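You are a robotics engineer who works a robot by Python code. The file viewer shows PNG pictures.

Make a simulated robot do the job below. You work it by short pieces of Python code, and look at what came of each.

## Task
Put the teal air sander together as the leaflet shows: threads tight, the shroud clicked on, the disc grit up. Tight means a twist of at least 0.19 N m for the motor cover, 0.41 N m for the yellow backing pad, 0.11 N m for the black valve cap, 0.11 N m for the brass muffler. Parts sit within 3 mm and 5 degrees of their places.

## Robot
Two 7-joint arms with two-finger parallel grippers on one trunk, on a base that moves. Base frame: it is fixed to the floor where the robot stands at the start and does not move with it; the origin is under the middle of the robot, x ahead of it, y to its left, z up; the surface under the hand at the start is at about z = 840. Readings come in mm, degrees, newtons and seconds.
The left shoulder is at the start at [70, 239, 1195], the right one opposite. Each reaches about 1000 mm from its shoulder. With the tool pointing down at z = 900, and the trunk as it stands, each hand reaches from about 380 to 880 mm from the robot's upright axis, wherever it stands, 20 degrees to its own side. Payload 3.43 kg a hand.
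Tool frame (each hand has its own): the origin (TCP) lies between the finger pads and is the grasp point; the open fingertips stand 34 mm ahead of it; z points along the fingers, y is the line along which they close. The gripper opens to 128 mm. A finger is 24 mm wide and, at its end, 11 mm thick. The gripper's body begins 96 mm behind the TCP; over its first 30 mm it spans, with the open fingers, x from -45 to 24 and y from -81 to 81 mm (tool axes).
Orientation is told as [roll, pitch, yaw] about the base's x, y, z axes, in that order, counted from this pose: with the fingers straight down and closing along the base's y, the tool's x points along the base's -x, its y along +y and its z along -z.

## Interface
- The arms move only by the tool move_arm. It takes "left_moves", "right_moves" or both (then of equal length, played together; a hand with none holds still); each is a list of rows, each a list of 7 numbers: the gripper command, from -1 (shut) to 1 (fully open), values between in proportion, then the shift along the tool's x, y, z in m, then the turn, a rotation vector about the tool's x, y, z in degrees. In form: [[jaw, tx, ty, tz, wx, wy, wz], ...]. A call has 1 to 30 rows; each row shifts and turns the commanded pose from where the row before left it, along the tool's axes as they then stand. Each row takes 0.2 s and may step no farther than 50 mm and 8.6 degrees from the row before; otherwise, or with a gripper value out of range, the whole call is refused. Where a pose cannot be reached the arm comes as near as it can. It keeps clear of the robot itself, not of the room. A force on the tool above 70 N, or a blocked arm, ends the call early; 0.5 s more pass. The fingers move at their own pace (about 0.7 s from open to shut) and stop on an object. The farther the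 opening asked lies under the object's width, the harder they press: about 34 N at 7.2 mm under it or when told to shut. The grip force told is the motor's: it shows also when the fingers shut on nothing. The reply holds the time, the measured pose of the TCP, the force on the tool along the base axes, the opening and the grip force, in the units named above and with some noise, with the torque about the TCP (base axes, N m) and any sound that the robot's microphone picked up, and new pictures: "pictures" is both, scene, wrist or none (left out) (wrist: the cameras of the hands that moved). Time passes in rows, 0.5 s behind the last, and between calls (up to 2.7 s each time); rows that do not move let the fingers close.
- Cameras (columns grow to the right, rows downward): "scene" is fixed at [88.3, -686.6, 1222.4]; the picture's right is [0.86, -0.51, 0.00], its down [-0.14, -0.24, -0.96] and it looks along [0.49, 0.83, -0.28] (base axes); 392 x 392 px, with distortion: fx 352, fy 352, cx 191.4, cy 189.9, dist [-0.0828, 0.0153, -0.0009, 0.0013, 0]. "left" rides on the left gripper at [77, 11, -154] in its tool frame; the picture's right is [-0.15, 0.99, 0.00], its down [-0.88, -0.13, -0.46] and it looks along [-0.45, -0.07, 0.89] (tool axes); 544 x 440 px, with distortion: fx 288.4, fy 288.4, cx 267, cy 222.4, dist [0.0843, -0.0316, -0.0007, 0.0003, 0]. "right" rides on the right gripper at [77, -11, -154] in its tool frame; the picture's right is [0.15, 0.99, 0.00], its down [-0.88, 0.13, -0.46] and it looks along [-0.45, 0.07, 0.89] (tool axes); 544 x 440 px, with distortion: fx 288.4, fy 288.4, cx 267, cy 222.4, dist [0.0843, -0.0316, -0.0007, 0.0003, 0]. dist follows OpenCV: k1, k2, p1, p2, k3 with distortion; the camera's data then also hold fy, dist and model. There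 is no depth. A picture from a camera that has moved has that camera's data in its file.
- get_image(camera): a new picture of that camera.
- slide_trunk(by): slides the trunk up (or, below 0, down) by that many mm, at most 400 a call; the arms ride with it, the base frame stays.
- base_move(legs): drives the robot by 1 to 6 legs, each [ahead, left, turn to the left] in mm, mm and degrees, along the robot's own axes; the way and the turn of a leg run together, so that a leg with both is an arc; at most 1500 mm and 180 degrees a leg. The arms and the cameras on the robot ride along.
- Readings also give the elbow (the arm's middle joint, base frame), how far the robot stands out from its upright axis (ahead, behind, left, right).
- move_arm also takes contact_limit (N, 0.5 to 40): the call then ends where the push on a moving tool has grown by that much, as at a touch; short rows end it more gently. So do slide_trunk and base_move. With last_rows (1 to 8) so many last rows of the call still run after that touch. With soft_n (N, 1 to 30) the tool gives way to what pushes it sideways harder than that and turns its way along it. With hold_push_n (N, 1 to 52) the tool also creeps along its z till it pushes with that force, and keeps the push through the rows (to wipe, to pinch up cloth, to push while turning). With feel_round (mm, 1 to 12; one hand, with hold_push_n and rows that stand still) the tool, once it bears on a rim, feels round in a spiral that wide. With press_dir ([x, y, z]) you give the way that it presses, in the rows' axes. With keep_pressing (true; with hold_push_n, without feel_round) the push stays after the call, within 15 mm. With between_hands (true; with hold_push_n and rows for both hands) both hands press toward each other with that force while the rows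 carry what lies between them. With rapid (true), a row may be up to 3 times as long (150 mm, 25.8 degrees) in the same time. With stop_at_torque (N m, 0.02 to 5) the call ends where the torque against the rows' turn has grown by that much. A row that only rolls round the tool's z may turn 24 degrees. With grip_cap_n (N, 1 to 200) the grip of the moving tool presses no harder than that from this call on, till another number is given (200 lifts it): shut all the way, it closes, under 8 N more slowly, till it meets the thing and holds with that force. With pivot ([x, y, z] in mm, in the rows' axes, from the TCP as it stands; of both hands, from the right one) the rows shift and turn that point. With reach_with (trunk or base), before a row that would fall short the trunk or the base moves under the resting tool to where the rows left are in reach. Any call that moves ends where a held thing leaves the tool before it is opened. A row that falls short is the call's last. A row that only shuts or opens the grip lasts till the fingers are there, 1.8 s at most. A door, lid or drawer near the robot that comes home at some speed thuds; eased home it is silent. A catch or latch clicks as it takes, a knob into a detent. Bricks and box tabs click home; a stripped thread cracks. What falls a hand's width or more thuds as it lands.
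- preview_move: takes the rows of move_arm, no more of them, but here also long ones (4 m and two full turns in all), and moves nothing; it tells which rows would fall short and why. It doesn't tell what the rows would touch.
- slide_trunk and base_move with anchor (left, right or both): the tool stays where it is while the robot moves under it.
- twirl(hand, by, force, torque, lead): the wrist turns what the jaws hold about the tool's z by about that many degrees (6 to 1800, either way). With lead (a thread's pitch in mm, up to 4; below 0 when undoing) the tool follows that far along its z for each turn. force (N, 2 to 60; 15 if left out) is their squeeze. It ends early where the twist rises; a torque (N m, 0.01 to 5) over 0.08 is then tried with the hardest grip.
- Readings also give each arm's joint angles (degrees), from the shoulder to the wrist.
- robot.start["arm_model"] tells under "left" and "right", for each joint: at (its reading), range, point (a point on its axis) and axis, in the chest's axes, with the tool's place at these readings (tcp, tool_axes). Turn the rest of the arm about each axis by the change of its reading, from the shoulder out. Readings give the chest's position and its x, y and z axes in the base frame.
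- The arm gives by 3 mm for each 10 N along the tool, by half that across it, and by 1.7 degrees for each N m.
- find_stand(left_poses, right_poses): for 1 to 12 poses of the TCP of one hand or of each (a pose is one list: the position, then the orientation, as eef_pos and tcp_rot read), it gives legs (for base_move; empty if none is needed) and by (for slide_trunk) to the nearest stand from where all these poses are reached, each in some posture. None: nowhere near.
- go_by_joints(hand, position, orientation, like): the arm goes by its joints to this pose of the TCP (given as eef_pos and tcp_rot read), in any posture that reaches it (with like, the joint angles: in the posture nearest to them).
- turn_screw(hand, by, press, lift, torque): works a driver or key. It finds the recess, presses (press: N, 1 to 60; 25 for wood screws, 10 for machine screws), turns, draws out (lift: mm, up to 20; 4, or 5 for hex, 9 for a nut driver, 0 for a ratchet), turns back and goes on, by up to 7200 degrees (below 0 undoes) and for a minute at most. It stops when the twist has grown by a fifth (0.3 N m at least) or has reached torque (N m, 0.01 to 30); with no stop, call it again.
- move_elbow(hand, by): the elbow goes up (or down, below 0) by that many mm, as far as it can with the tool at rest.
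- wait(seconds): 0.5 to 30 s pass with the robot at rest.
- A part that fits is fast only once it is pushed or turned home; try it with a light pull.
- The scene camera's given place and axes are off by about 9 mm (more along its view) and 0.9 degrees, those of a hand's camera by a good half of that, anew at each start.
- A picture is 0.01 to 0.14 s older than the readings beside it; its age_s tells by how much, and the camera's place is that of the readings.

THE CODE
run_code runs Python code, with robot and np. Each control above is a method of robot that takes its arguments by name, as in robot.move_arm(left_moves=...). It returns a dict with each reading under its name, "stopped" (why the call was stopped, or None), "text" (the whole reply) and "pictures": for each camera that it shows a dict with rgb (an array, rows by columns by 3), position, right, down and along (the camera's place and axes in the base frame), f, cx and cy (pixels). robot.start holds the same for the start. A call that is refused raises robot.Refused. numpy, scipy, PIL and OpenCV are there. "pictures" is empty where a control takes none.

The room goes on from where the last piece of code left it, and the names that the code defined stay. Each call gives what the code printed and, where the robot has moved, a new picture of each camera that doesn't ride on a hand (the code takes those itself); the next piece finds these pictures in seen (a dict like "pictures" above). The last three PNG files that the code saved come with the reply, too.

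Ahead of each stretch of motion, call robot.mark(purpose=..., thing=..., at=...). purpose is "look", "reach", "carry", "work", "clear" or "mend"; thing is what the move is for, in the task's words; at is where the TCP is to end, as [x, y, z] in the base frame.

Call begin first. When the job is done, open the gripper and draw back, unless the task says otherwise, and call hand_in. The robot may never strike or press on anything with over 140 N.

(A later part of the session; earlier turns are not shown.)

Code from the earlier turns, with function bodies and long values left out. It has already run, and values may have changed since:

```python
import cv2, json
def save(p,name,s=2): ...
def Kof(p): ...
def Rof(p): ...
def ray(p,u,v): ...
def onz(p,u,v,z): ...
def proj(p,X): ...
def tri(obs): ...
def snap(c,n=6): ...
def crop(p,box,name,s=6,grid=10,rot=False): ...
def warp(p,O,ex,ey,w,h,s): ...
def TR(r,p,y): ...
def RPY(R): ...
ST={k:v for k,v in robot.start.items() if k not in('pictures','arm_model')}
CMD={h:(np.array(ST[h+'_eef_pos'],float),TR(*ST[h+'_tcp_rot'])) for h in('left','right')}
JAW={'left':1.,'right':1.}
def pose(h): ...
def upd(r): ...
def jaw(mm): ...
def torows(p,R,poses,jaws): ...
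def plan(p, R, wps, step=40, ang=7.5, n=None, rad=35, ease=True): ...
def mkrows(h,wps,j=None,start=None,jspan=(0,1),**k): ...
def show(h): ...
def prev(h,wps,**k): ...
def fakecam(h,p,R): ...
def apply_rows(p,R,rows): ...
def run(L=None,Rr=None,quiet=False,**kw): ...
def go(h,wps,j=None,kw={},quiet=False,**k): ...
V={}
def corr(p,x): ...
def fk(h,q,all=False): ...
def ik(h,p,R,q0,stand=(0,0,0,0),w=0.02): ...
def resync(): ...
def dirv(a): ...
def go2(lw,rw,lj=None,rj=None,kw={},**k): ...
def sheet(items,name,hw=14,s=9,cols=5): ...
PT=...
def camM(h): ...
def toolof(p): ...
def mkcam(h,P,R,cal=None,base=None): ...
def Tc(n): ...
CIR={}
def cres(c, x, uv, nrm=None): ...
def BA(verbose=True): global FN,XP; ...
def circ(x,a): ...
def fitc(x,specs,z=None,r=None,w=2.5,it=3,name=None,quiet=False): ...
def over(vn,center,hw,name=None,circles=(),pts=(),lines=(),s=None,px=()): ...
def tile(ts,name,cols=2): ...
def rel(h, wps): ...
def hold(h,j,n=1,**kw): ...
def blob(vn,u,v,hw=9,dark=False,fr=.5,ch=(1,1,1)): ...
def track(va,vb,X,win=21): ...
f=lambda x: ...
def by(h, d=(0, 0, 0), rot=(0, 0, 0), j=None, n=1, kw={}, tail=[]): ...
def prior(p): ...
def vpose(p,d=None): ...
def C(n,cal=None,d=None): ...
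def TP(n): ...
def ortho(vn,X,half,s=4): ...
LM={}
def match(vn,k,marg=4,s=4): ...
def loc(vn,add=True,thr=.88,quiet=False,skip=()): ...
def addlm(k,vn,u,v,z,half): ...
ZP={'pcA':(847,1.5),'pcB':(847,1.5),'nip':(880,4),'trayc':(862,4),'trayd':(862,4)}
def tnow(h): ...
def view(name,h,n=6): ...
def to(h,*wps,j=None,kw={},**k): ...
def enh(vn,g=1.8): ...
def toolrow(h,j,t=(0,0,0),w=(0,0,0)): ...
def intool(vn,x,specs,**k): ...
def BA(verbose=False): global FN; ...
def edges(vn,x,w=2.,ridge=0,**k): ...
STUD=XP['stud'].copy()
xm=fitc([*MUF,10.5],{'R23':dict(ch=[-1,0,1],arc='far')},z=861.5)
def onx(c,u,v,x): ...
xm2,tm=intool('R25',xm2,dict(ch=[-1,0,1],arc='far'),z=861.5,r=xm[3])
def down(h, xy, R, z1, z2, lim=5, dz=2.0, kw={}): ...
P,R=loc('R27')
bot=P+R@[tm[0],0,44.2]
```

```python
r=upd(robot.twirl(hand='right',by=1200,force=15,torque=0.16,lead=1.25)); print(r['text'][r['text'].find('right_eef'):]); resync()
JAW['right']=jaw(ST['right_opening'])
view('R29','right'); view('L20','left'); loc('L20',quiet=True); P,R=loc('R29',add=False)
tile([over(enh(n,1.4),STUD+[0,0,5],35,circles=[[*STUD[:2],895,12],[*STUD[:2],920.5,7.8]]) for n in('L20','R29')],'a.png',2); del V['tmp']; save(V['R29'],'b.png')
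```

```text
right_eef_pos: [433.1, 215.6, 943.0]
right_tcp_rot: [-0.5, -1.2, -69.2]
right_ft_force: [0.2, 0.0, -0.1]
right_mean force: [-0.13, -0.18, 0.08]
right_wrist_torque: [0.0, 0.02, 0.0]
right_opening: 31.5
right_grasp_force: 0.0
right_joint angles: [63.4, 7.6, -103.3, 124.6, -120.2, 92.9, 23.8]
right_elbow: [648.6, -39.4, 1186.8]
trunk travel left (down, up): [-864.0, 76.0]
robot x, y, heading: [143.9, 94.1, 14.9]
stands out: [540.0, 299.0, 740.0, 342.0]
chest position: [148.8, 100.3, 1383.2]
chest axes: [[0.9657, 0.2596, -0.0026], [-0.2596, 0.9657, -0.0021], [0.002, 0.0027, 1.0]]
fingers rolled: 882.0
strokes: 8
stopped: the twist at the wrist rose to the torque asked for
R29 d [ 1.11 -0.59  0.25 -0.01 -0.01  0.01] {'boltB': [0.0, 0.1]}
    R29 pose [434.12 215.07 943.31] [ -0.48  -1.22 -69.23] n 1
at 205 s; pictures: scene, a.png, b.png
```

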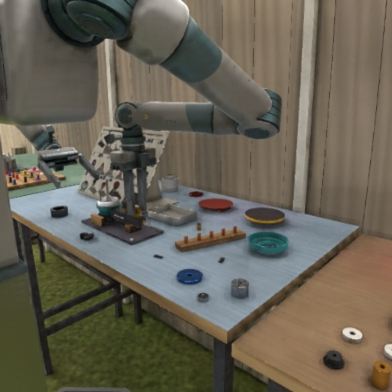

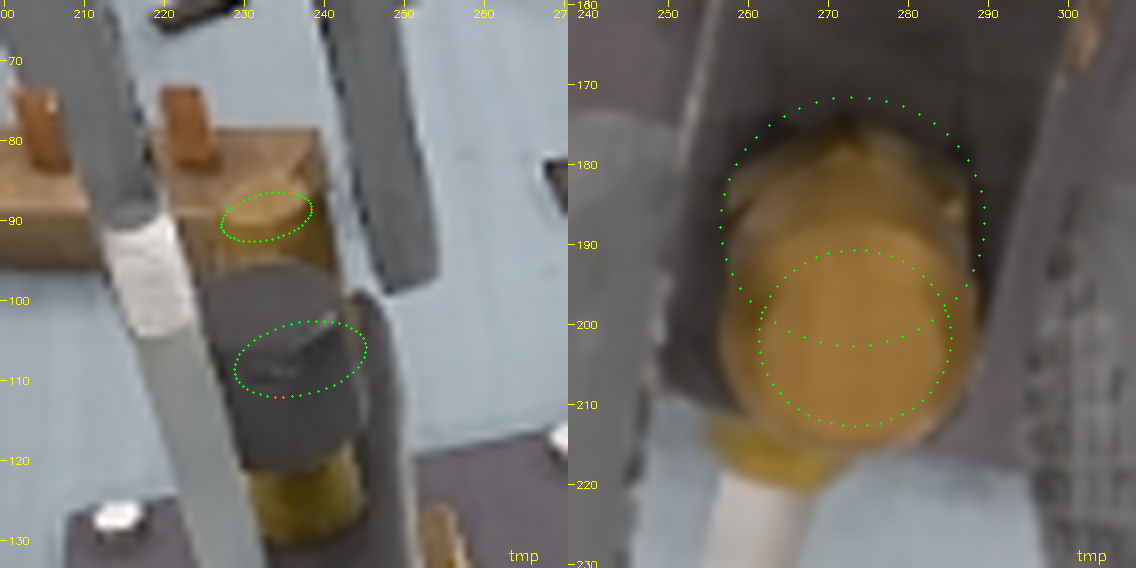

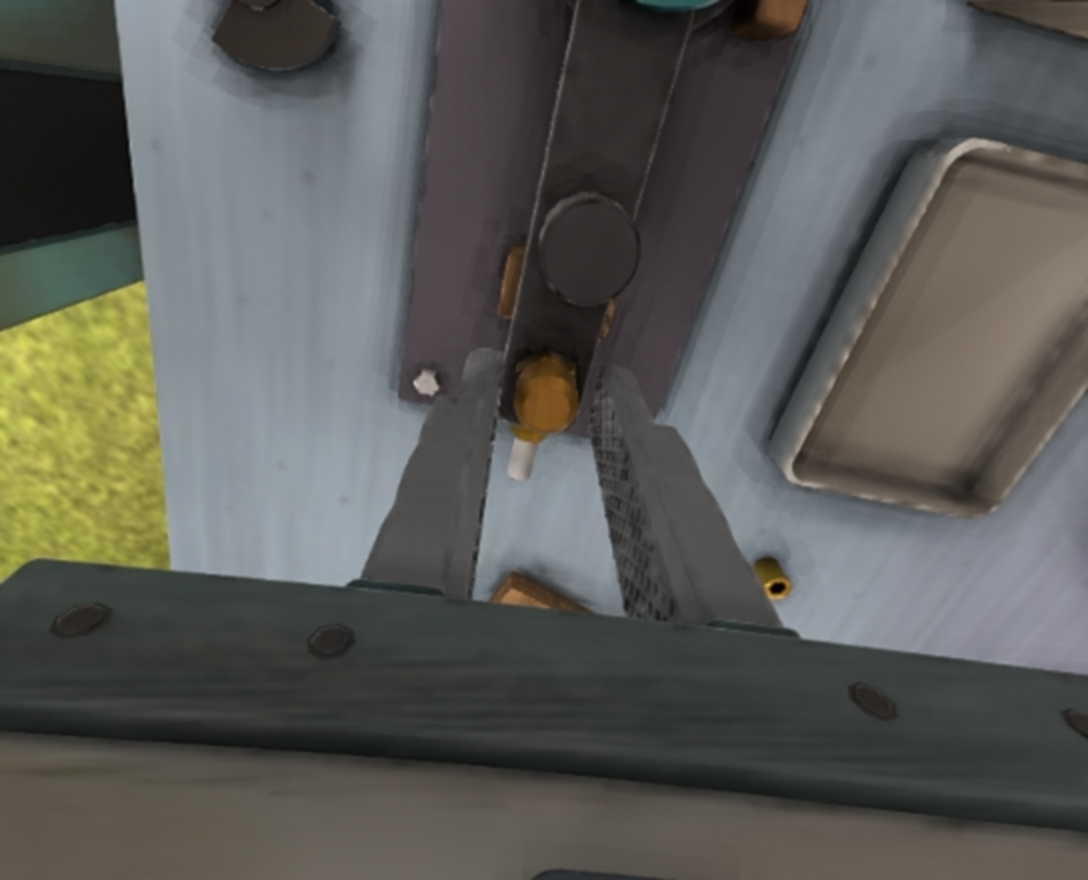

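```python
crop(V['L2'],(0,70,150,175),'a.png',9,0,True)
xbl=fitc([*XP['blue'],29.5],{v:dict(ch=[1,0,-1],arc='far') for v in('R3','R4','R12','L4')},w=3)
xbh=fitc([*XP['blue'],5.5],{v:dict(pol=1) for v in('R3','R4','R12')},w=2,z=xbl[2])
def otile(vn,X,half,s=8,circles=(),lines=(),g=1.):
    t=ortho(vn,X,half,s); t=np.ascontiguousarray((255*(t/255.)**(1/g)).astype(np.uint8)); tf=lambda Q:np.round(np.c_[(np.atleast_2d(Q)[:,0]-X[0]+half)*s,(X[1]+half-np.atleast_2d(Q)[:,1])*s]).astype(np.int32)
    for x in circles:
        for q in tf(circ(x,np.linspace(0,2*np.pi,72,endpoint=False))): cv2.circle(t,tuple(q.tolist()),1,(0,255,0),-1)
    for l in lines: cv2.polylines(t,[tf(np.array(l))],False,(0,255,255),1)
    cv2.putText(t,vn,(5,15),0,.5,(255,255,0),1); return t
tile([otile(v,xbl[:3],35,circles=[xbl,xbh]) for v in('R3','R4','R12','R5')],'b.png')
```

```text
[435.77 -77.42 846.88  28.6 ] rms {'R3': (20, 0.1), 'R4': (24, 0.1), 'R12': (21, 0.72), 'L4': (24, 0.1)}
 [435.92 -77.5  846.88   5.57] rms {'R3': (37, 0.21), 'R4': (34, 0.15), 'R12': (35, 0.28)}
at 205 s; pictures: a.png, b.png
```

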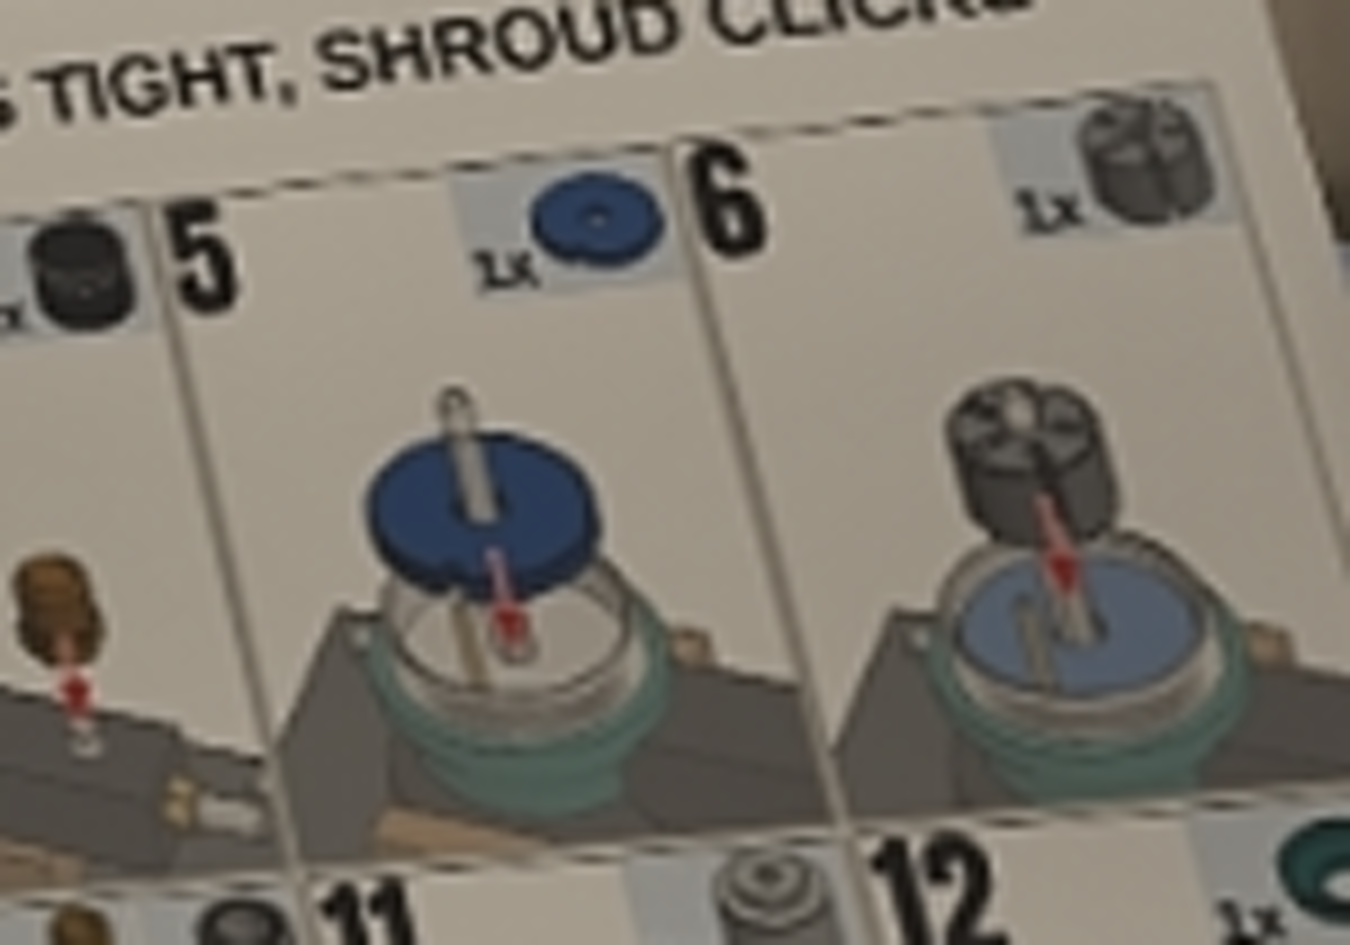

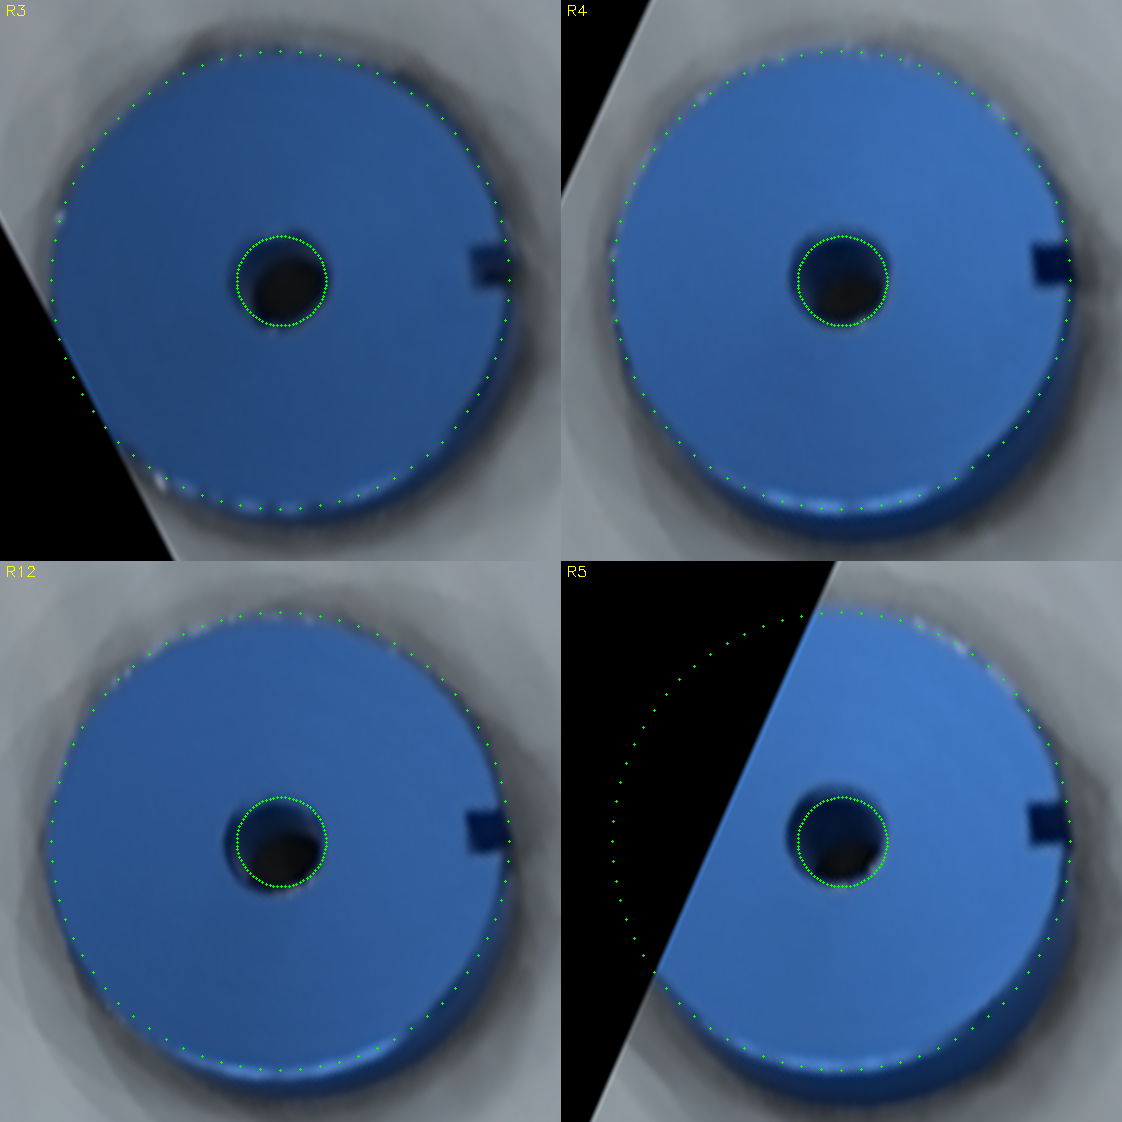

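```python
print(ik('left',*pose('left'),np.array(ST['left_joint angles']),(144,94,15,258)))
print(ik('right',[435.8,-77.6,877],TR(0,0,-146),np.array([50,50,-110,135,-140,75,80.]),(144,94,15,258)))
robot.mark(purpose='clear',thing='brass muffler',at=[434,215,1013])
r=upd(robot.slide_trunk(by=70,anchor='left')); print(r['text']); resync()
view('R30','right'); loc('R30',add=False); view('L21','left'); loc('L21')
save(V['R30'],'a.png')
```

```text
(array([ 26.,  79., -88., 104., 164., -45.,  37.]), np.float64(0.0), array([  93.,  756., 1356.]))
(array([  45.,   51., -114.,  132., -154.,   74.,   79.]), np.float64(0.0), array([ 547., -372., 1236.]))
clock: 207.3
left_eef_pos: [322.9, 483.5, 977.5]
left_tcp_rot: [-0.2, 66.0, 104.8]
left_ft_force: [0.2, -0.3, 0.2]
left_wrist_torque: [0.0, 0.03, 0.03]
left_opening: 128.3
left_grasp_force: 0.0
left_joint angles: [26.7, 79.8, -88.6, 105.1, 163.8, -44.3, 37.3]
left_elbow: [90.3, 761.3, 1355.9]
right_eef_pos: [436.0, 216.1, 1012.7]
right_tcp_rot: [-0.6, -1.2, -69.2]
right_ft_force: [0.0, -0.5, -0.5]
right_wrist_torque: [0.02, -0.01, 0.01]
right_opening: 31.5
right_grasp_force: 0.1
right_joint angles: [63.4, 7.6, -103.3, 124.7, -120.2, 93.0, 23.9]
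right_elbow: [649.2, -43.1, 1254.2]
trunk travel left (down, up): [-934.0, 6.0]
robot x, y, heading: [143.9, 94.1, 14.9]
stands out: [540.0, 299.0, 728.0, 342.0]
chest position: [147.9, 101.2, 1452.9]
chest axes: [[0.9657, 0.2596, -0.0026], [-0.2596, 0.9657, -0.0021], [0.0019, 0.0027, 1.0]]
R30 d [ 0.56 -0.88  0.22 -0.03 -0.02  0.02] {'boltB': [-0.7, -0.3], 'pcB': [1.0, 0.9]}
    R30 pose [ 435.53  215.1  1013.1 ] [ -0.53  -1.24 -69.18] n 2
L21 d [ 0.15  0.04 -0.46  0.05  0.01 -0.01] {'boltA': [0.0, -0.0], 'boltB': [-0.0, 0.1], 'cw': [-0.1, -0.0], 'dv': [0.1, 0.1]}
    L21 pose [322.6  483.96 977.11] [ -0.19  65.98 104.83] n 4
at 207 s; pictures: scene, a.png
```

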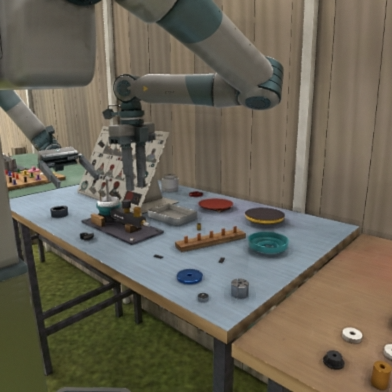

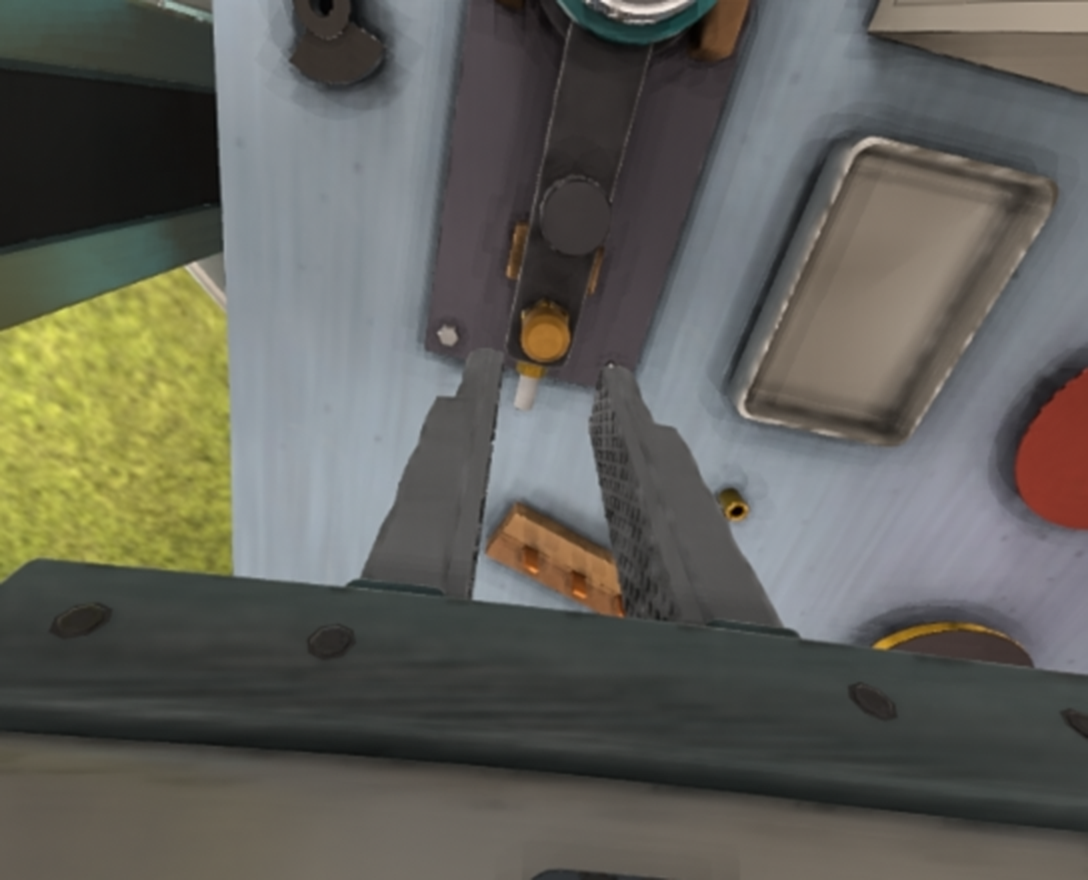

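```python
BL=np.array([435.8,-77.6,847.5])
wps=[([490,70,960],TR(0,0,-110)),([440,-72,915],TR(0,0,-146)),([435.8,-77.6,880],TR(0,0,-146))]
prev('right',wps,step=40,rad=25)
```

```text
13 rows
every row is in reach
at 207 s; pictures: scene
```

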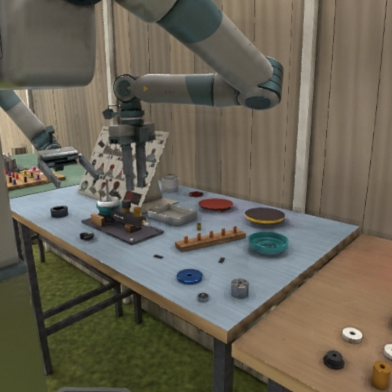

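```python
robot.mark(purpose='reach',thing='blue end plate',at=[435.8,-77.6,877])
r=to('right',*wps,j=jaw(74),step=40,rad=25,jspan=(.1,.7))
view('R31','right'); P,R=TP('R31'); save(V['R31'],'b.png')
x1=fitc([*BL,28.9],{'R31':dict(ch=[1,0,-1],arc='far')},z=847.5,r=28.9); x2=fitc([*BL,6],{'R31':dict(pol=1)},z=847.5)
print(R.T@(x1[:3]-P),R.T@(x2[:3]-P))
tile([otile('R31',BL,38,circles=[x1,x2],g=1.3)],'a.png',1)
```

```text
["right joints allow a turn about the tool's z of: [150.0, -270.0]"]
right pos [435.6 -76.8 879.4] rot [   0.2    0.1 -145.9] F [0.1, -0.1, 0.5] T [0.01, 0.01, 0.02] open 74.2 grip 0.0 q [34.7, 53.7, -101.4, 132.9, -154.3, 77.1, 72.3] stop None
   miss [-0.23  0.56 -0.56]
 [437.55 -76.42 847.5   28.9 ] rms {'R31': (24, 0.11)}
 [436.97 -77.03 847.5    6.3 ] rms {'R31': (47, 0.1)}
[ 1.96  0.46 31.94] [ 1.13  0.64 31.94]
at 211 s; pictures: scene, b.png, a.png
```

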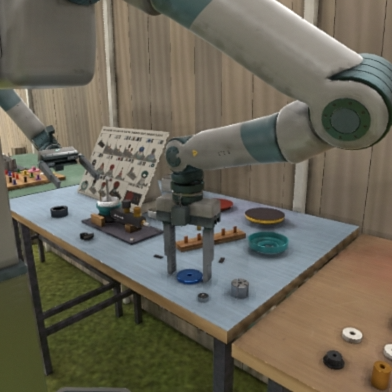

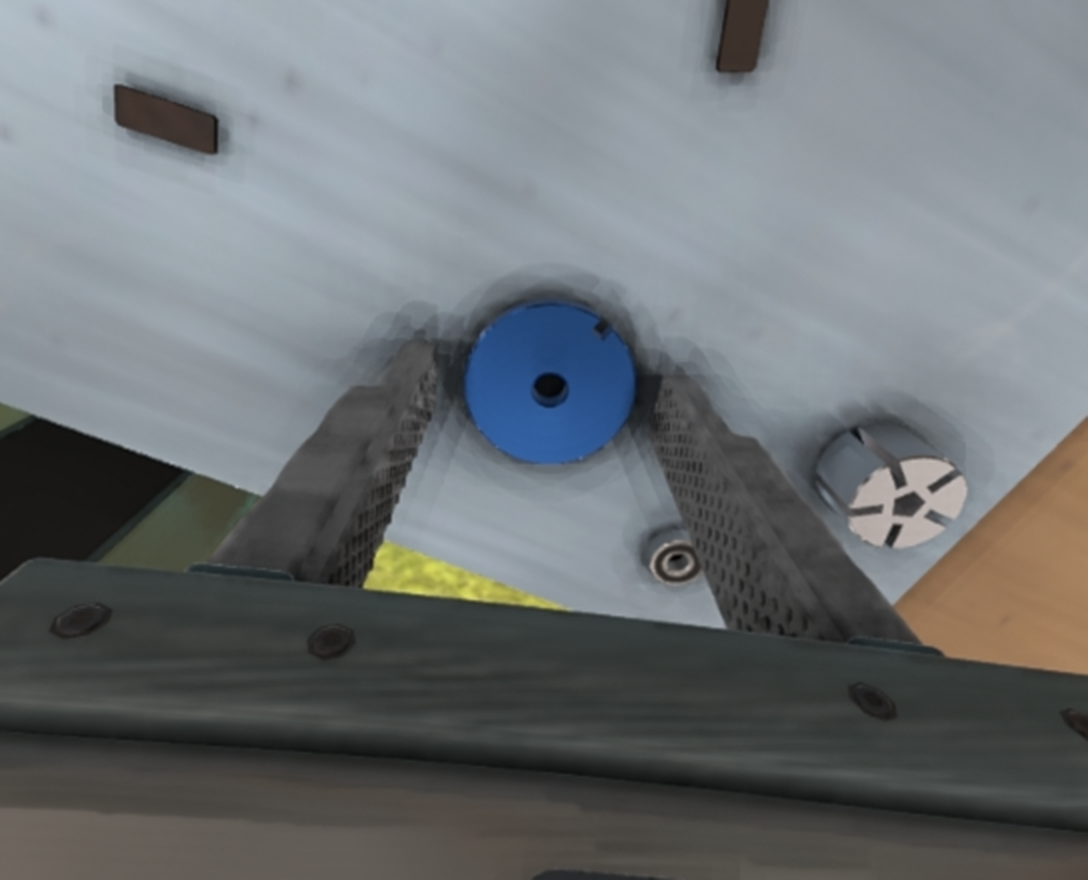

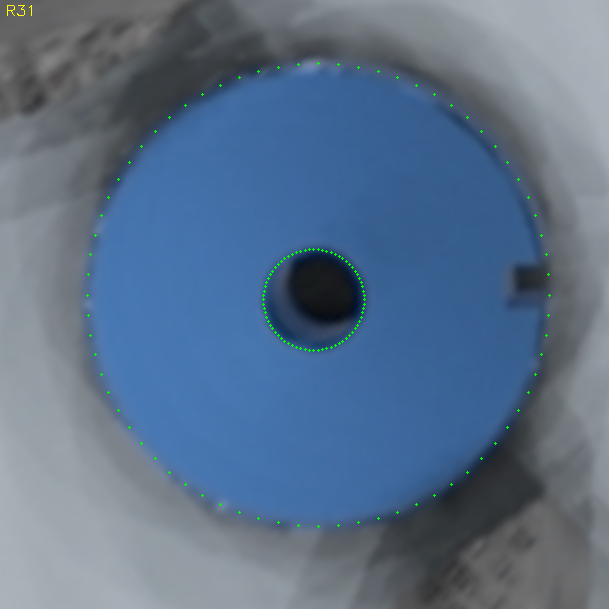

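```python
PT['dv2']['R31']=blob('R31',83,59,32,True); PT['dv2']['R31']=(PT['dv2']['R31'][0]-.3,PT['dv2']['R31'][1])
PT['rotor']['R31']=(453.8,251.5);PT['bearing']['R31']=(337.8,280.8);PT['rotor']['R12']=(276,65);PT['bearing']['R12']=(418,4.5); PT['dv']['R12']=blob('R12',521,277,22,True); del PT['bearing']['R12']
sheet([(vn,*PT[k][vn],k) for k in ['dv2','rotor','bearing','dv'] for vn in PT[k] if vn in('R31','R12')],'a.png',hw=14,s=8,cols=6)
PT['blue']['R31']=tuple(proj(C('R31'),x2[:3])[0])
for v in('R3','R4','R12'):
    xx=fitc([*BL,6.3],{v:dict(pol=1)},z=847.5,r=6.3,w=1.5); PT['blue'][v]=tuple(proj(C(v),xx[:3])[0])
BA()
for k in('blue','rotor','bearing','dv','dv2'): print(k,XP[k],{v:(proj(C(v),XP[k])[0]-uv).round(1).tolist() for v,uv in PT[k].items()})
P,R=TP('R31'); print(P,R.T@(XP['blue']-P))
tile([otile(v,XP['blue'],35,circles=[[*XP['blue'],29],[*XP['blue'],6.3]],g=1.3) for v in('R31','R12')]+[otile(v,XP['rotor'],23,s=12,circles=[[*XP['rotor'],19]]) for v in('R31','R12')],'b.png')
```

```text
[435.64 -77.15 847.5    6.3 ] rms {'R3': (37, 0.1)}
 [435.68 -77.28 847.5    6.3 ] rms {'R4': (39, 0.1)}
 [435.14 -77.82 847.5    6.3 ] rms {'R12': (36, 0.27)}
BA rms 20.75 {'left': array([ 4.19, -1.88,  4.39, -0.23, -0.24,  0.33]), 'right': array([-5.72, -3.44,  3.81, -0.03,  0.11,  0.23])} [-0.48  0.59 -0.49] sd [0.42 0.32 0.69 0.05 0.07 0.07 0.33 0.24 0.55 0.05 0.06 0.05]
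blue [435.97 -77.71 848.08] {'R3': [-0.3, -0.2], 'R4': [-0.1, -0.2], 'L4': [-0.1, 0.1], 'R31': [0.2, -0.2], 'R12': [0.5, 0.3]}
rotor [ 489.52 -187.31  865.31] {'R3': [-0.1, 0.0], 'R4': [-0.1, -0.1], 'L4': [-0.1, -0.0], 'R31': [-0.1, 0.2], 'R12': [0.0, 0.2]}
bearing [ 415.69 -164.37  846.64] {'R4': [-0.0, 0.0], 'L4': [0.2, -0.1], 'R31': [-0.0, -0.0]}
dv [543.71 -45.94 842.02] {'R0': [0.2, -0.0], 'R1': [-0.1, -0.1], 'R3': [0.4, 0.4], 'L4': [0.1, 0.1], 'R4': [0.4, 0.5], 'L9': [0.1, -0.0], 'L12': [0.1, -0.0], 'L13': [0.1, 0.0], 'L14': [0.0, -0.0], 'L17': [-0.0, -0.0], 'L20': [0.1, 0.0], 'L21': [0.1, 0.1], 'R12': [-197.4, -4.8]}
dv2 [421.09  52.44 840.5 ] {'R21': [-0.3, -0.2], 'R22': [-0.3, 0.1], 'L4': [-0.1, -0.1], 'L16': [-0.1, -0.0], 'R31': [-0.0, 0.1]}
[434.37 -77.87 879.34] [ 1.38  0.63 31.26]
at 211 s; pictures: a.png, b.png
```

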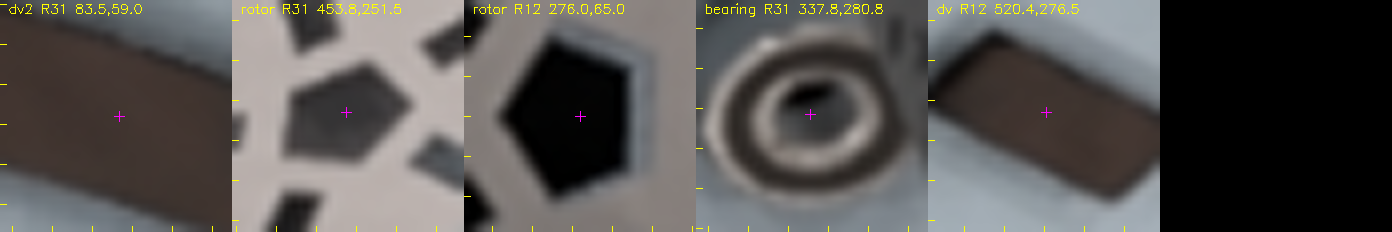

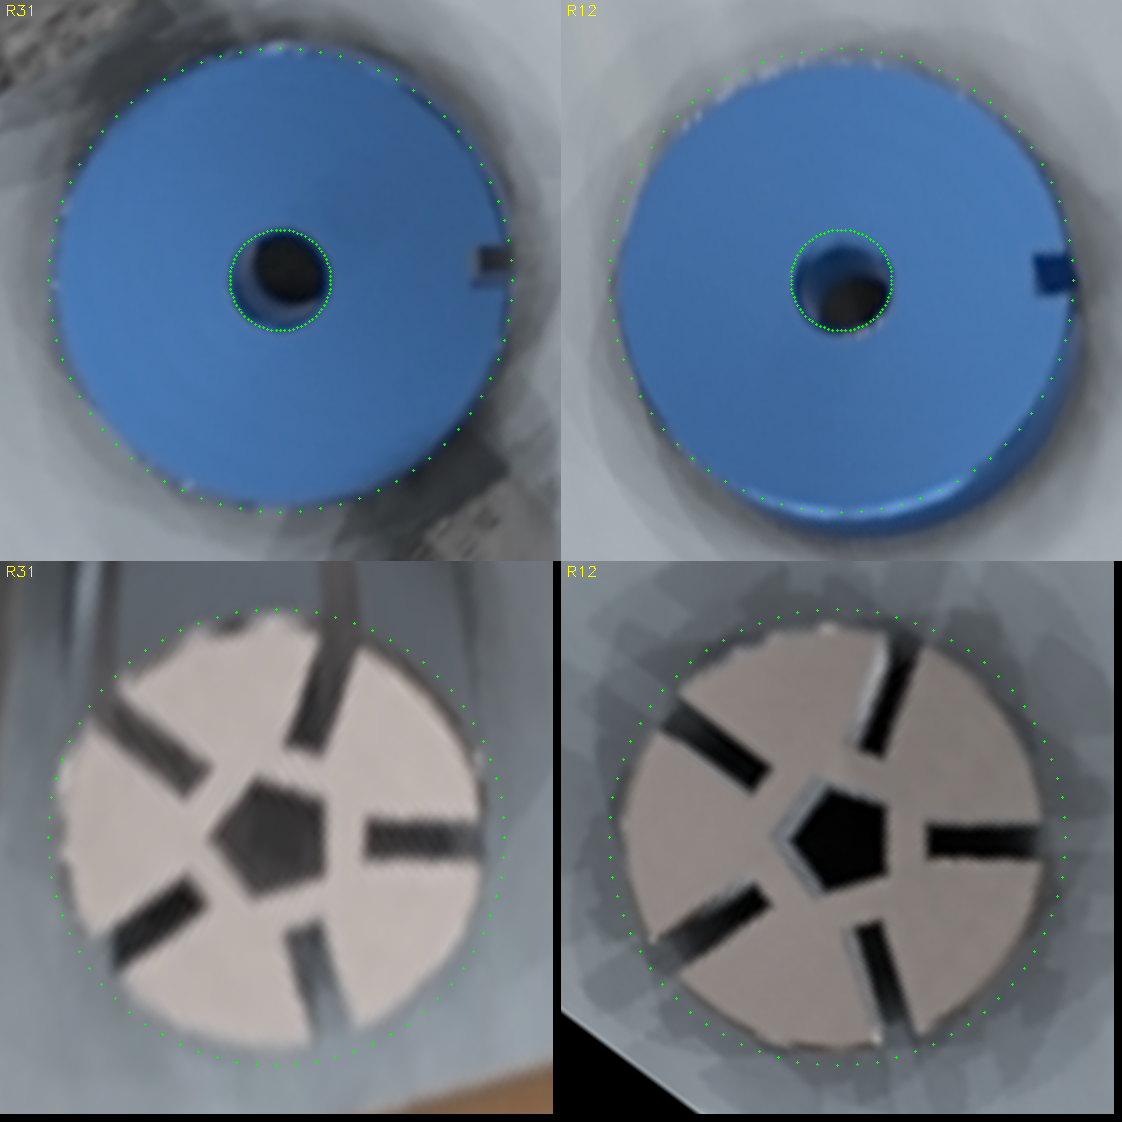

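```python
PT['dv2']['R12']=PT['dv'].pop('R12'); BA()
P,R=TP('R31'); t=R.T@(XP['blue']-P); print(XP['blue'],XP['rotor'],t)
r=run(Rr=[toolrow('right',jaw(66),(t[0],t[1],2.4)),toolrow('right',-1)],grip_cap_n=22)
view('R32','right'); P,R=TP('R32')
x2,tb=intool('R32',[*XP['blue'],6.3],dict(pol=1),z=P[2]-28.9,r=6.3); print(tb)
def ttile(vn,z,half,s=8,circles=(),lines=(),g=1.,c=(0,0)):
    # plan view in the tool frame at depth z: tool +x up, +y right (as in the picture)
    t=warp(Tc(vn),[c[0]+half,c[1]-half,z],[0,1,0],[-1,0,0],2*half+1/s,2*half+1/s,s); t=np.ascontiguousarray((255*(t/255.)**(1/g)).astype(np.uint8))
    tf=lambda Q:np.round(np.c_[(np.atleast_2d(Q)[:,1]-c[1]+half)*s,(c[0]+half-np.atleast_2d(Q)[:,0])*s]).astype(np.int32)
    for x in circles:
        for q in tf(circ([x[0],x[1],z,x[2]],np.linspace(0,2*np.pi,72,endpoint=False))): cv2.circle(t,tuple(q.tolist()),1,(0,255,0),-1)
    for l in lines: cv2.polylines(t,[tf(np.array(l))],False,(0,255,255),1)
    cv2.putText(t,vn,(5,15),0,.5,(255,255,0),1); return t
def notchl(c,a,r0,r1,w):
    d=dirv(a)[:2]; n=np.array([-d[1],d[0]]); c=np.array(c[:2]); return [c+r1*d+w/2*n,c+r0*d+w/2*n,c+r0*d-w/2*n,c+r1*d-w/2*n]
tile([ttile('R32',28.9,35,s=12,circles=[[tb[0],tb[1],6.3],[tb[0],tb[1],28.8]],lines=[notchl(tb,30,24,29,5.3)],g=1.3)],'a.png',1)
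```

```text
BA rms 0.46 {'left': array([ 4.31, -1.9 ,  4.26, -0.23, -0.26,  0.32]), 'right': array([-5.67, -3.38,  3.71, -0.01,  0.1 ,  0.24])} [-0.48  0.61 -0.54] sd [0.42 0.32 0.69 0.05 0.07 0.07 0.33 0.24 0.55 0.05 0.06 0.05]
[435.95 -77.55 848.12] [ 489.52 -187.22  865.16] [ 1.45  0.61 31.05]
right pos [435.4 -77.2 875.2] rot [   0.1    0.2 -145.9] F [-1.0, -0.2, 1.4] T [-0.05, 0.04, 0.04] open 57.2 grip 19.7 q [34.6, 53.4, -101.3, 132.4, -154.3, 76.7, 72.1] stop None
   err [-2.41 -0.9  -2.  ]
    ["right joints allow a turn about the tool's z of: [150.0, -270.0]"]
[-1.09 -0.01 28.9 ]
at 212 s; pictures: scene, a.png
```

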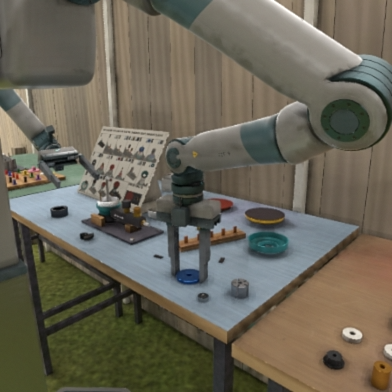

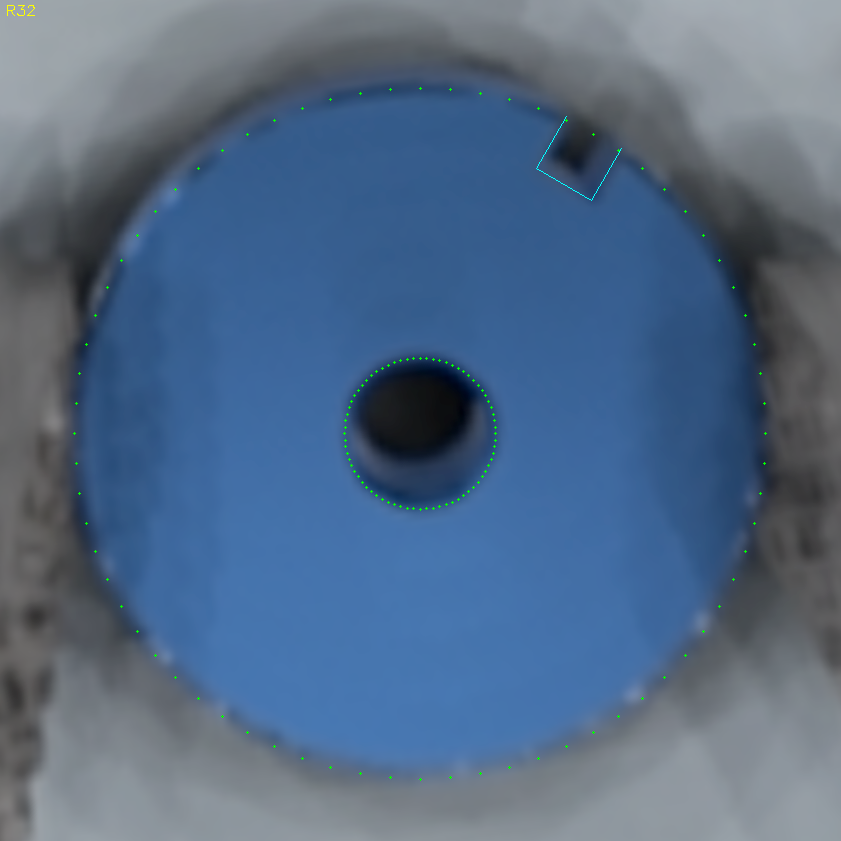

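```python
wps=[([440,-73,915],TR(0,0,-135)),([505,70,990],TR(0,0,-62)),([420,295,1047],TR(0,0,28)),([392.5,353.3,1047],TR(0,0,46.7)),([392.5,353.3,1038],TR(0,0,46.7))]
prev('right',wps,step=40,ang=8.2,rad=25)
robot.mark(purpose='carry',thing='blue end plate',at=[392.8,353.7,952])
r=to('right',*wps,step=40,ang=8.2,rad=25)
view('R33','right'); P,R=loc('R33'); view('L22','left'); loc('L22')
save(V['R33'],'b.png'); crop(V['L22'],(150,20,310,200),'a.png',5)
```

```text
25 rows
every row is in reach
    ["right joints allow a turn about the tool's z of: [280.0, -90.0]"]
right pos [ 393.6  352.7 1039.5] rot [ 0.5  0.1 46.5] F [-0.3, -1.1, 0.4] T [0.02, 0.03, 0.0] open 57.1 grip 19.4 q [80.1, -14.7, -111.9, 107.5, -105.6, 74.3, -85.2] stop None
   miss [ 0.36 -0.9   1.98]
R33 d [-0.77 -0.11 -0.22 -0.    0.03 -0.04] {'boltA': [0.1, 0.5], 'pcA': [-0.0, -1.3]}
    R33 pose [ 392.09  352.28 1039.76] [ 0.48  0.11 46.4 ] n 2
L22 d [-0.75 -0.11 -0.13  0.01  0.02 -0.06] {'boltA': [-0.0, -0.0], 'boltB': [0.2, 0.0], 'cw': [-0.0, -0.0]}
    L22 pose [322.74 483.7  977.86] [ -0.2   65.93 104.86] n 3
at 218 s; pictures: scene, b.png, a.png
```

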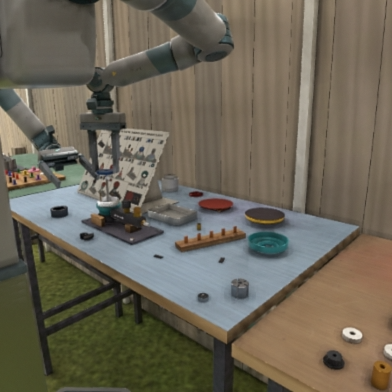

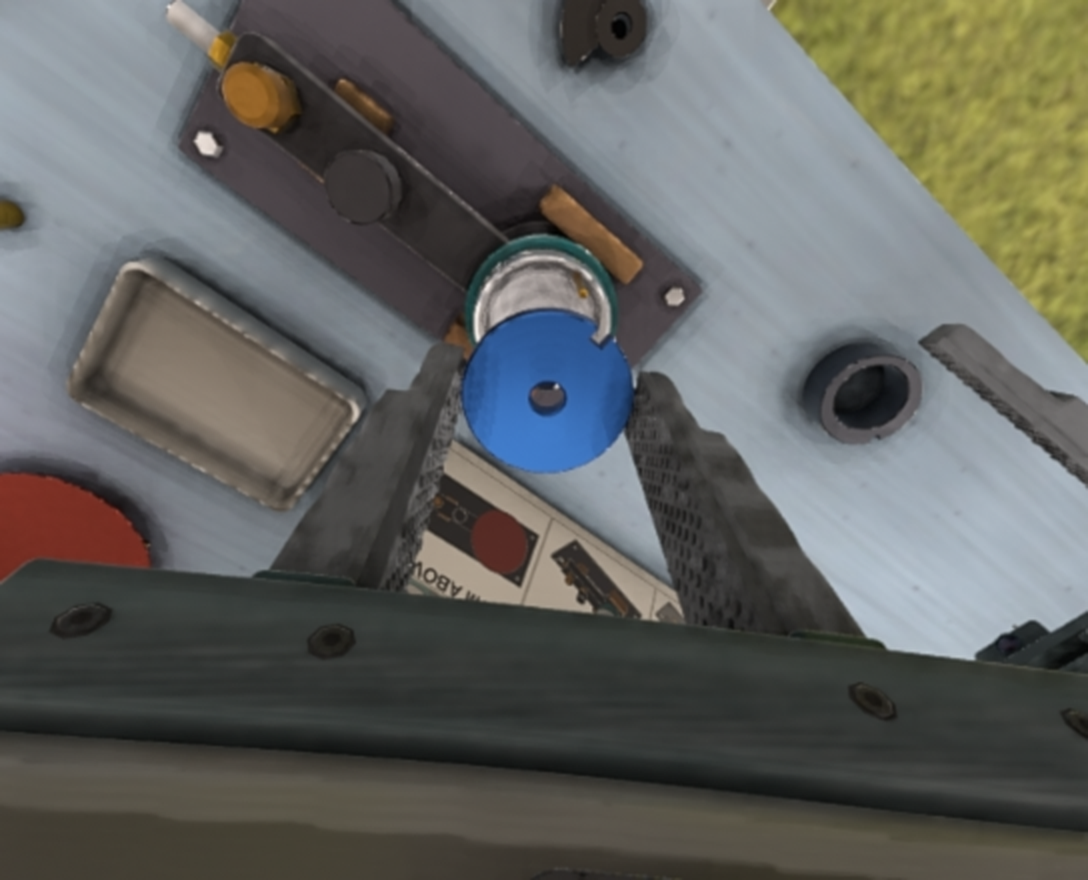

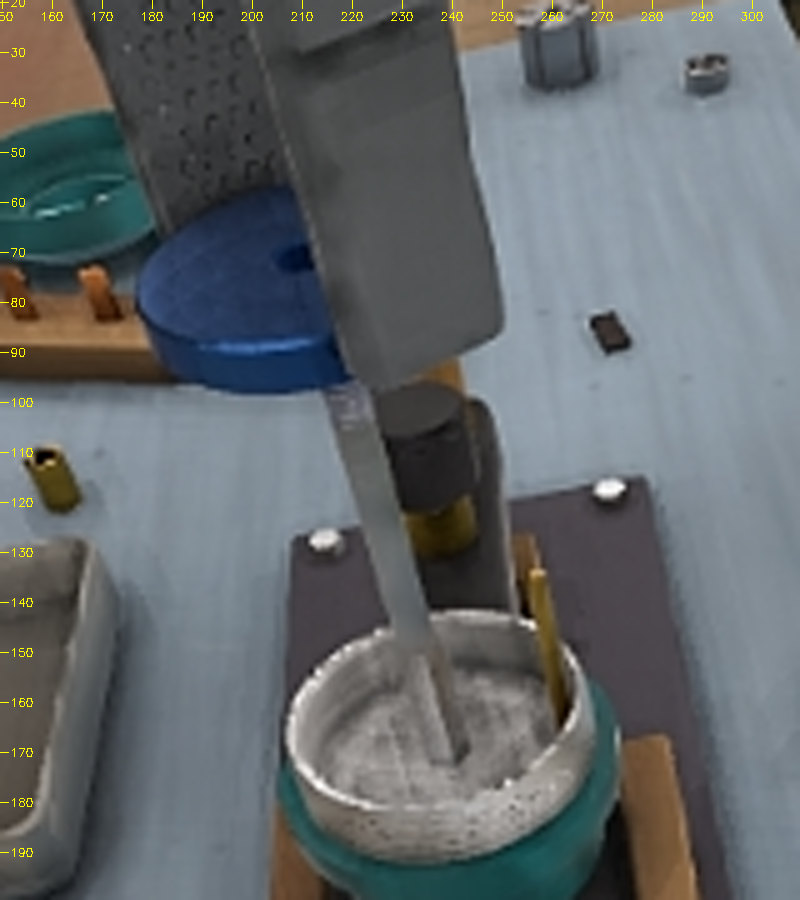

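```python
for k in PT: PT[k].pop('R33',None)
V['R33']['d']=np.zeros(6)
PT['boltA']['R33']=blob('R33',103.5,71.5,10,fr=.6);PT['boltD']['R33']=blob('R33',337,148,8,fr=.6);PT['cw']['R33']=blob('R33',309,13,7,True);PT['pin']['R33']=(291.4,146.5)
sheet([('R33',*PT[k]['R33'],k) for k in ['boltA','boltD','cw','pin']],'a.png',hw=12,s=10,cols=4)
xr=CIR['rim']['x']; CIR['rim']['e']['R33']=edges('R33',xr,w=1.5,ridge=1,arc=[(150,300)])
BA(); P,R=TP('R33'); print(P,RPY(R),{k:(proj(C('R33'),XP[k])[0]-PT[k]['R33']).round(1).tolist() for k in ['boltA','boltD','cw','pin']},XP['tip'],XP['pin'],CIR['rim']['x'])
g=P+R@tb
xh=fitc([*g,6.3],{'R33':dict(pol=1)},z=g[2],r=6.3)
xo=fitc([*g,28.8],{'R33':dict(ch=[1,0,-1],arc=[(0,90)]),'L22':dict(ch=[1,0,-1],arc=[(-20,30)])},r=28.8)
print(R.T@(xh[:3]-P),R.T@(xo[:3]-P))
tile([over('R33',(275,175),62,circles=[xh,[*xh[:3],28.8],CIR['rim']['x']]),over('L22',g,40,circles=[xh,[*xh[:3],28.8],[xh[0],xh[1],xh[2]-8,28.8]],lines=[[XP['tip'],XP['tip']-[0,0,60]]])],'b.png')
```

```text
BA rms 0.49 {'left': array([ 4.1 , -1.92,  4.56, -0.24, -0.25,  0.35]), 'right': array([-5.77, -3.44,  3.84, -0.03,  0.13,  0.24])} [-0.49  0.56 -0.47] sd [0.41 0.31 0.66 0.05 0.06 0.07 0.31 0.23 0.5  0.05 0.06 0.05]
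[ 392.18  351.94 1040.28] [ 0.57  0.17 46.5 ] {'boltA': [0.3, 0.7], 'boltD': [-0.2, 0.0], 'cw': [0.8, -0.9], 'pin': [-0.2, -0.0]} [392.79 353.85 993.09] [367.22 345.93 945.19] [392.71 353.69 917.27  31.16]
 [ 392.48  352.63 1011.38    6.3 ] rms {'R33': (45, 0.11)}
 [ 392.73  353.07 1009.38   28.8 ] rms {'R33': (13, 0.09), 'L22': (7, 0.09)}
[-0.79 -0.03 28.9 ] [-1.28  0.07 30.9 ]
at 218 s; pictures: a.png, b.png
```

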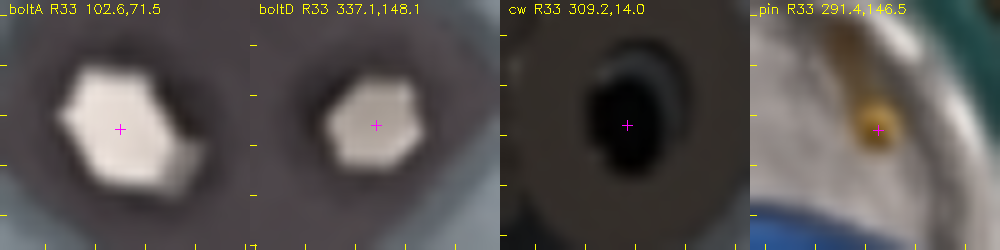

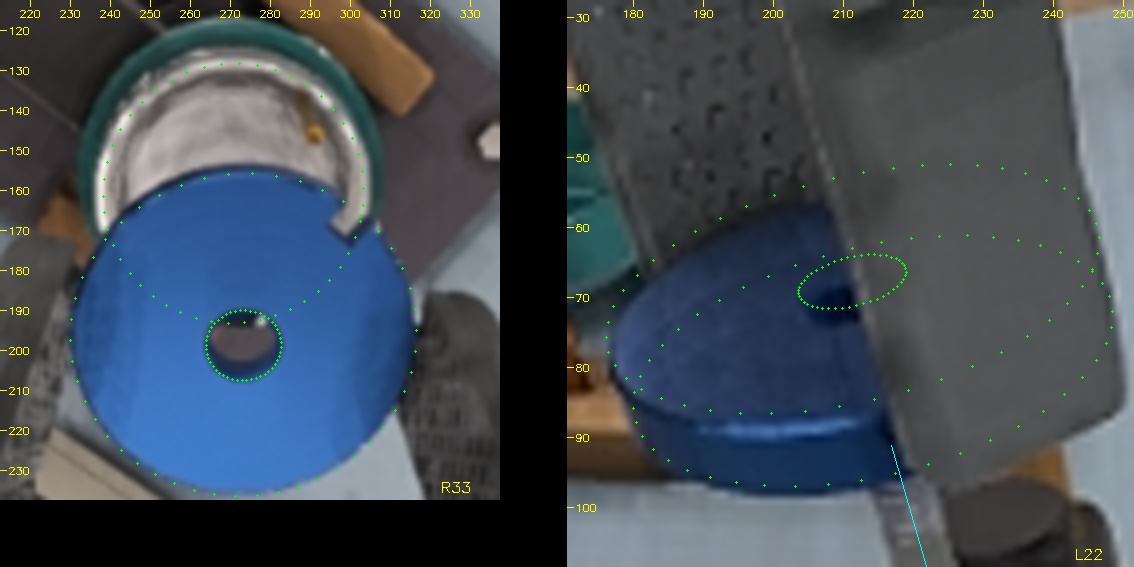

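```python
PT['cw']['R33']=(309.9,13.0); PT['boltA']['R33']=(102.7,71.6)
LM['boltA'][0].append('R33'); LM['boltD']=(['R33','L16'],9); LM['boltC']=(['R21','L16'],9); LM['cw'][0].append('R33'); LM['cw'][0].append('R21'); LM['boltB'][0]+=[] if False else []
```

```text
Traceback (most recent call last):
  File "code65", line 3, in <module>
    LM['boltA'][0].append('R33'); LM['boltD']=(['R33','L16'],9); LM['boltC']=(['R21','L16'],9); LM['cw'][0].append('R33'); LM['cw'][0].append('R21'); LM['boltB'][0]+=[] if False else []
                                                                                                                                                      ~~~~~~~~~~~^^^
TypeError: 'tuple' object does not support item assignment
at 218 s; pictures: none, as the robot has not moved
```

```python
LM['boltB'][0].append('R22'); LM['boltB'][0].append('R21')
for k in('pcA','pcB','nip','trayc','trayd'): LM.pop(k); 
BA()
addlm('capT','R33',179,93,930.3,17); addlm('mufT','R33',125.5,46.5,922.5,13); addlm('blk','R33',313,136,873,10); addlm('trc','R33',181,203,858,13)
addlm('lfA','R33',250,268,872,20)
ZP.update(capT=(930.3,1.5),mufT=(922.5,1.5),blk=(873,4),trc=(858,4),lfA=(872,6))
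del LM['lfA'],PT['lfA'],ZP['lfA']
P,R=TP('R33')
r=down('right',(P[0],P[1]+.7),TR(0,0,46.7),1035,989,lim=5,dz=4.6)
view('R34','right'); P,R=loc('R34'); view('L23','left'); loc('L23',quiet=True)
g=P+R@[-1.2,0,30.5]; print(g)
tile([over('R34',(280,180),50,circles=[[*g,6.3],[*g,28.8],CIR['rim']['x']],pts=[XP['pin'],[*XP['pin'][:2],g[2]]]),over('L23',g,50,circles=[[*g,28.8],[g[0],g[1],g[2]-8,28.8]])],'a.png')
```

```text
BA rms 0.46 {'left': array([ 4.19, -1.94,  4.44, -0.24, -0.26,  0.34]), 'right': array([-5.71, -3.43,  3.8 , -0.03,  0.11,  0.24])} [-0.49  0.59 -0.47] sd [0.41 0.31 0.65 0.05 0.06 0.07 0.31 0.23 0.5  0.05 0.06 0.05]
right pos [391.7 353.5 988.7] rot [-0.4 -0.2 46.9] F [0.4, -0.1, -1.2] T [0.0, -0.02, 0.0] open 57.1 grip 19.7 q [73.8, -14.8, -114.8, 103.1, -110.9, 74.6, -87.6] stop None
   err [-2.64 -0.49  0.77]
    ["right joints allow a turn about the tool's z of: [290.0, -90.0]"]
R34 d [ 0.28  0.08  0.21 -0.02  0.01 -0.  ] {'boltA': [-0.2, 0.1], 'boltD': [0.1, 0.2], 'blk': [-0.1, 0.0], 'trc': [0.1, -0.4]}
    R34 pose [391.9  353.93 988.58] [-0.31 -0.16 46.87] n 4
[392.9  354.76 958.08]
at 221 s; pictures: scene, a.png
```

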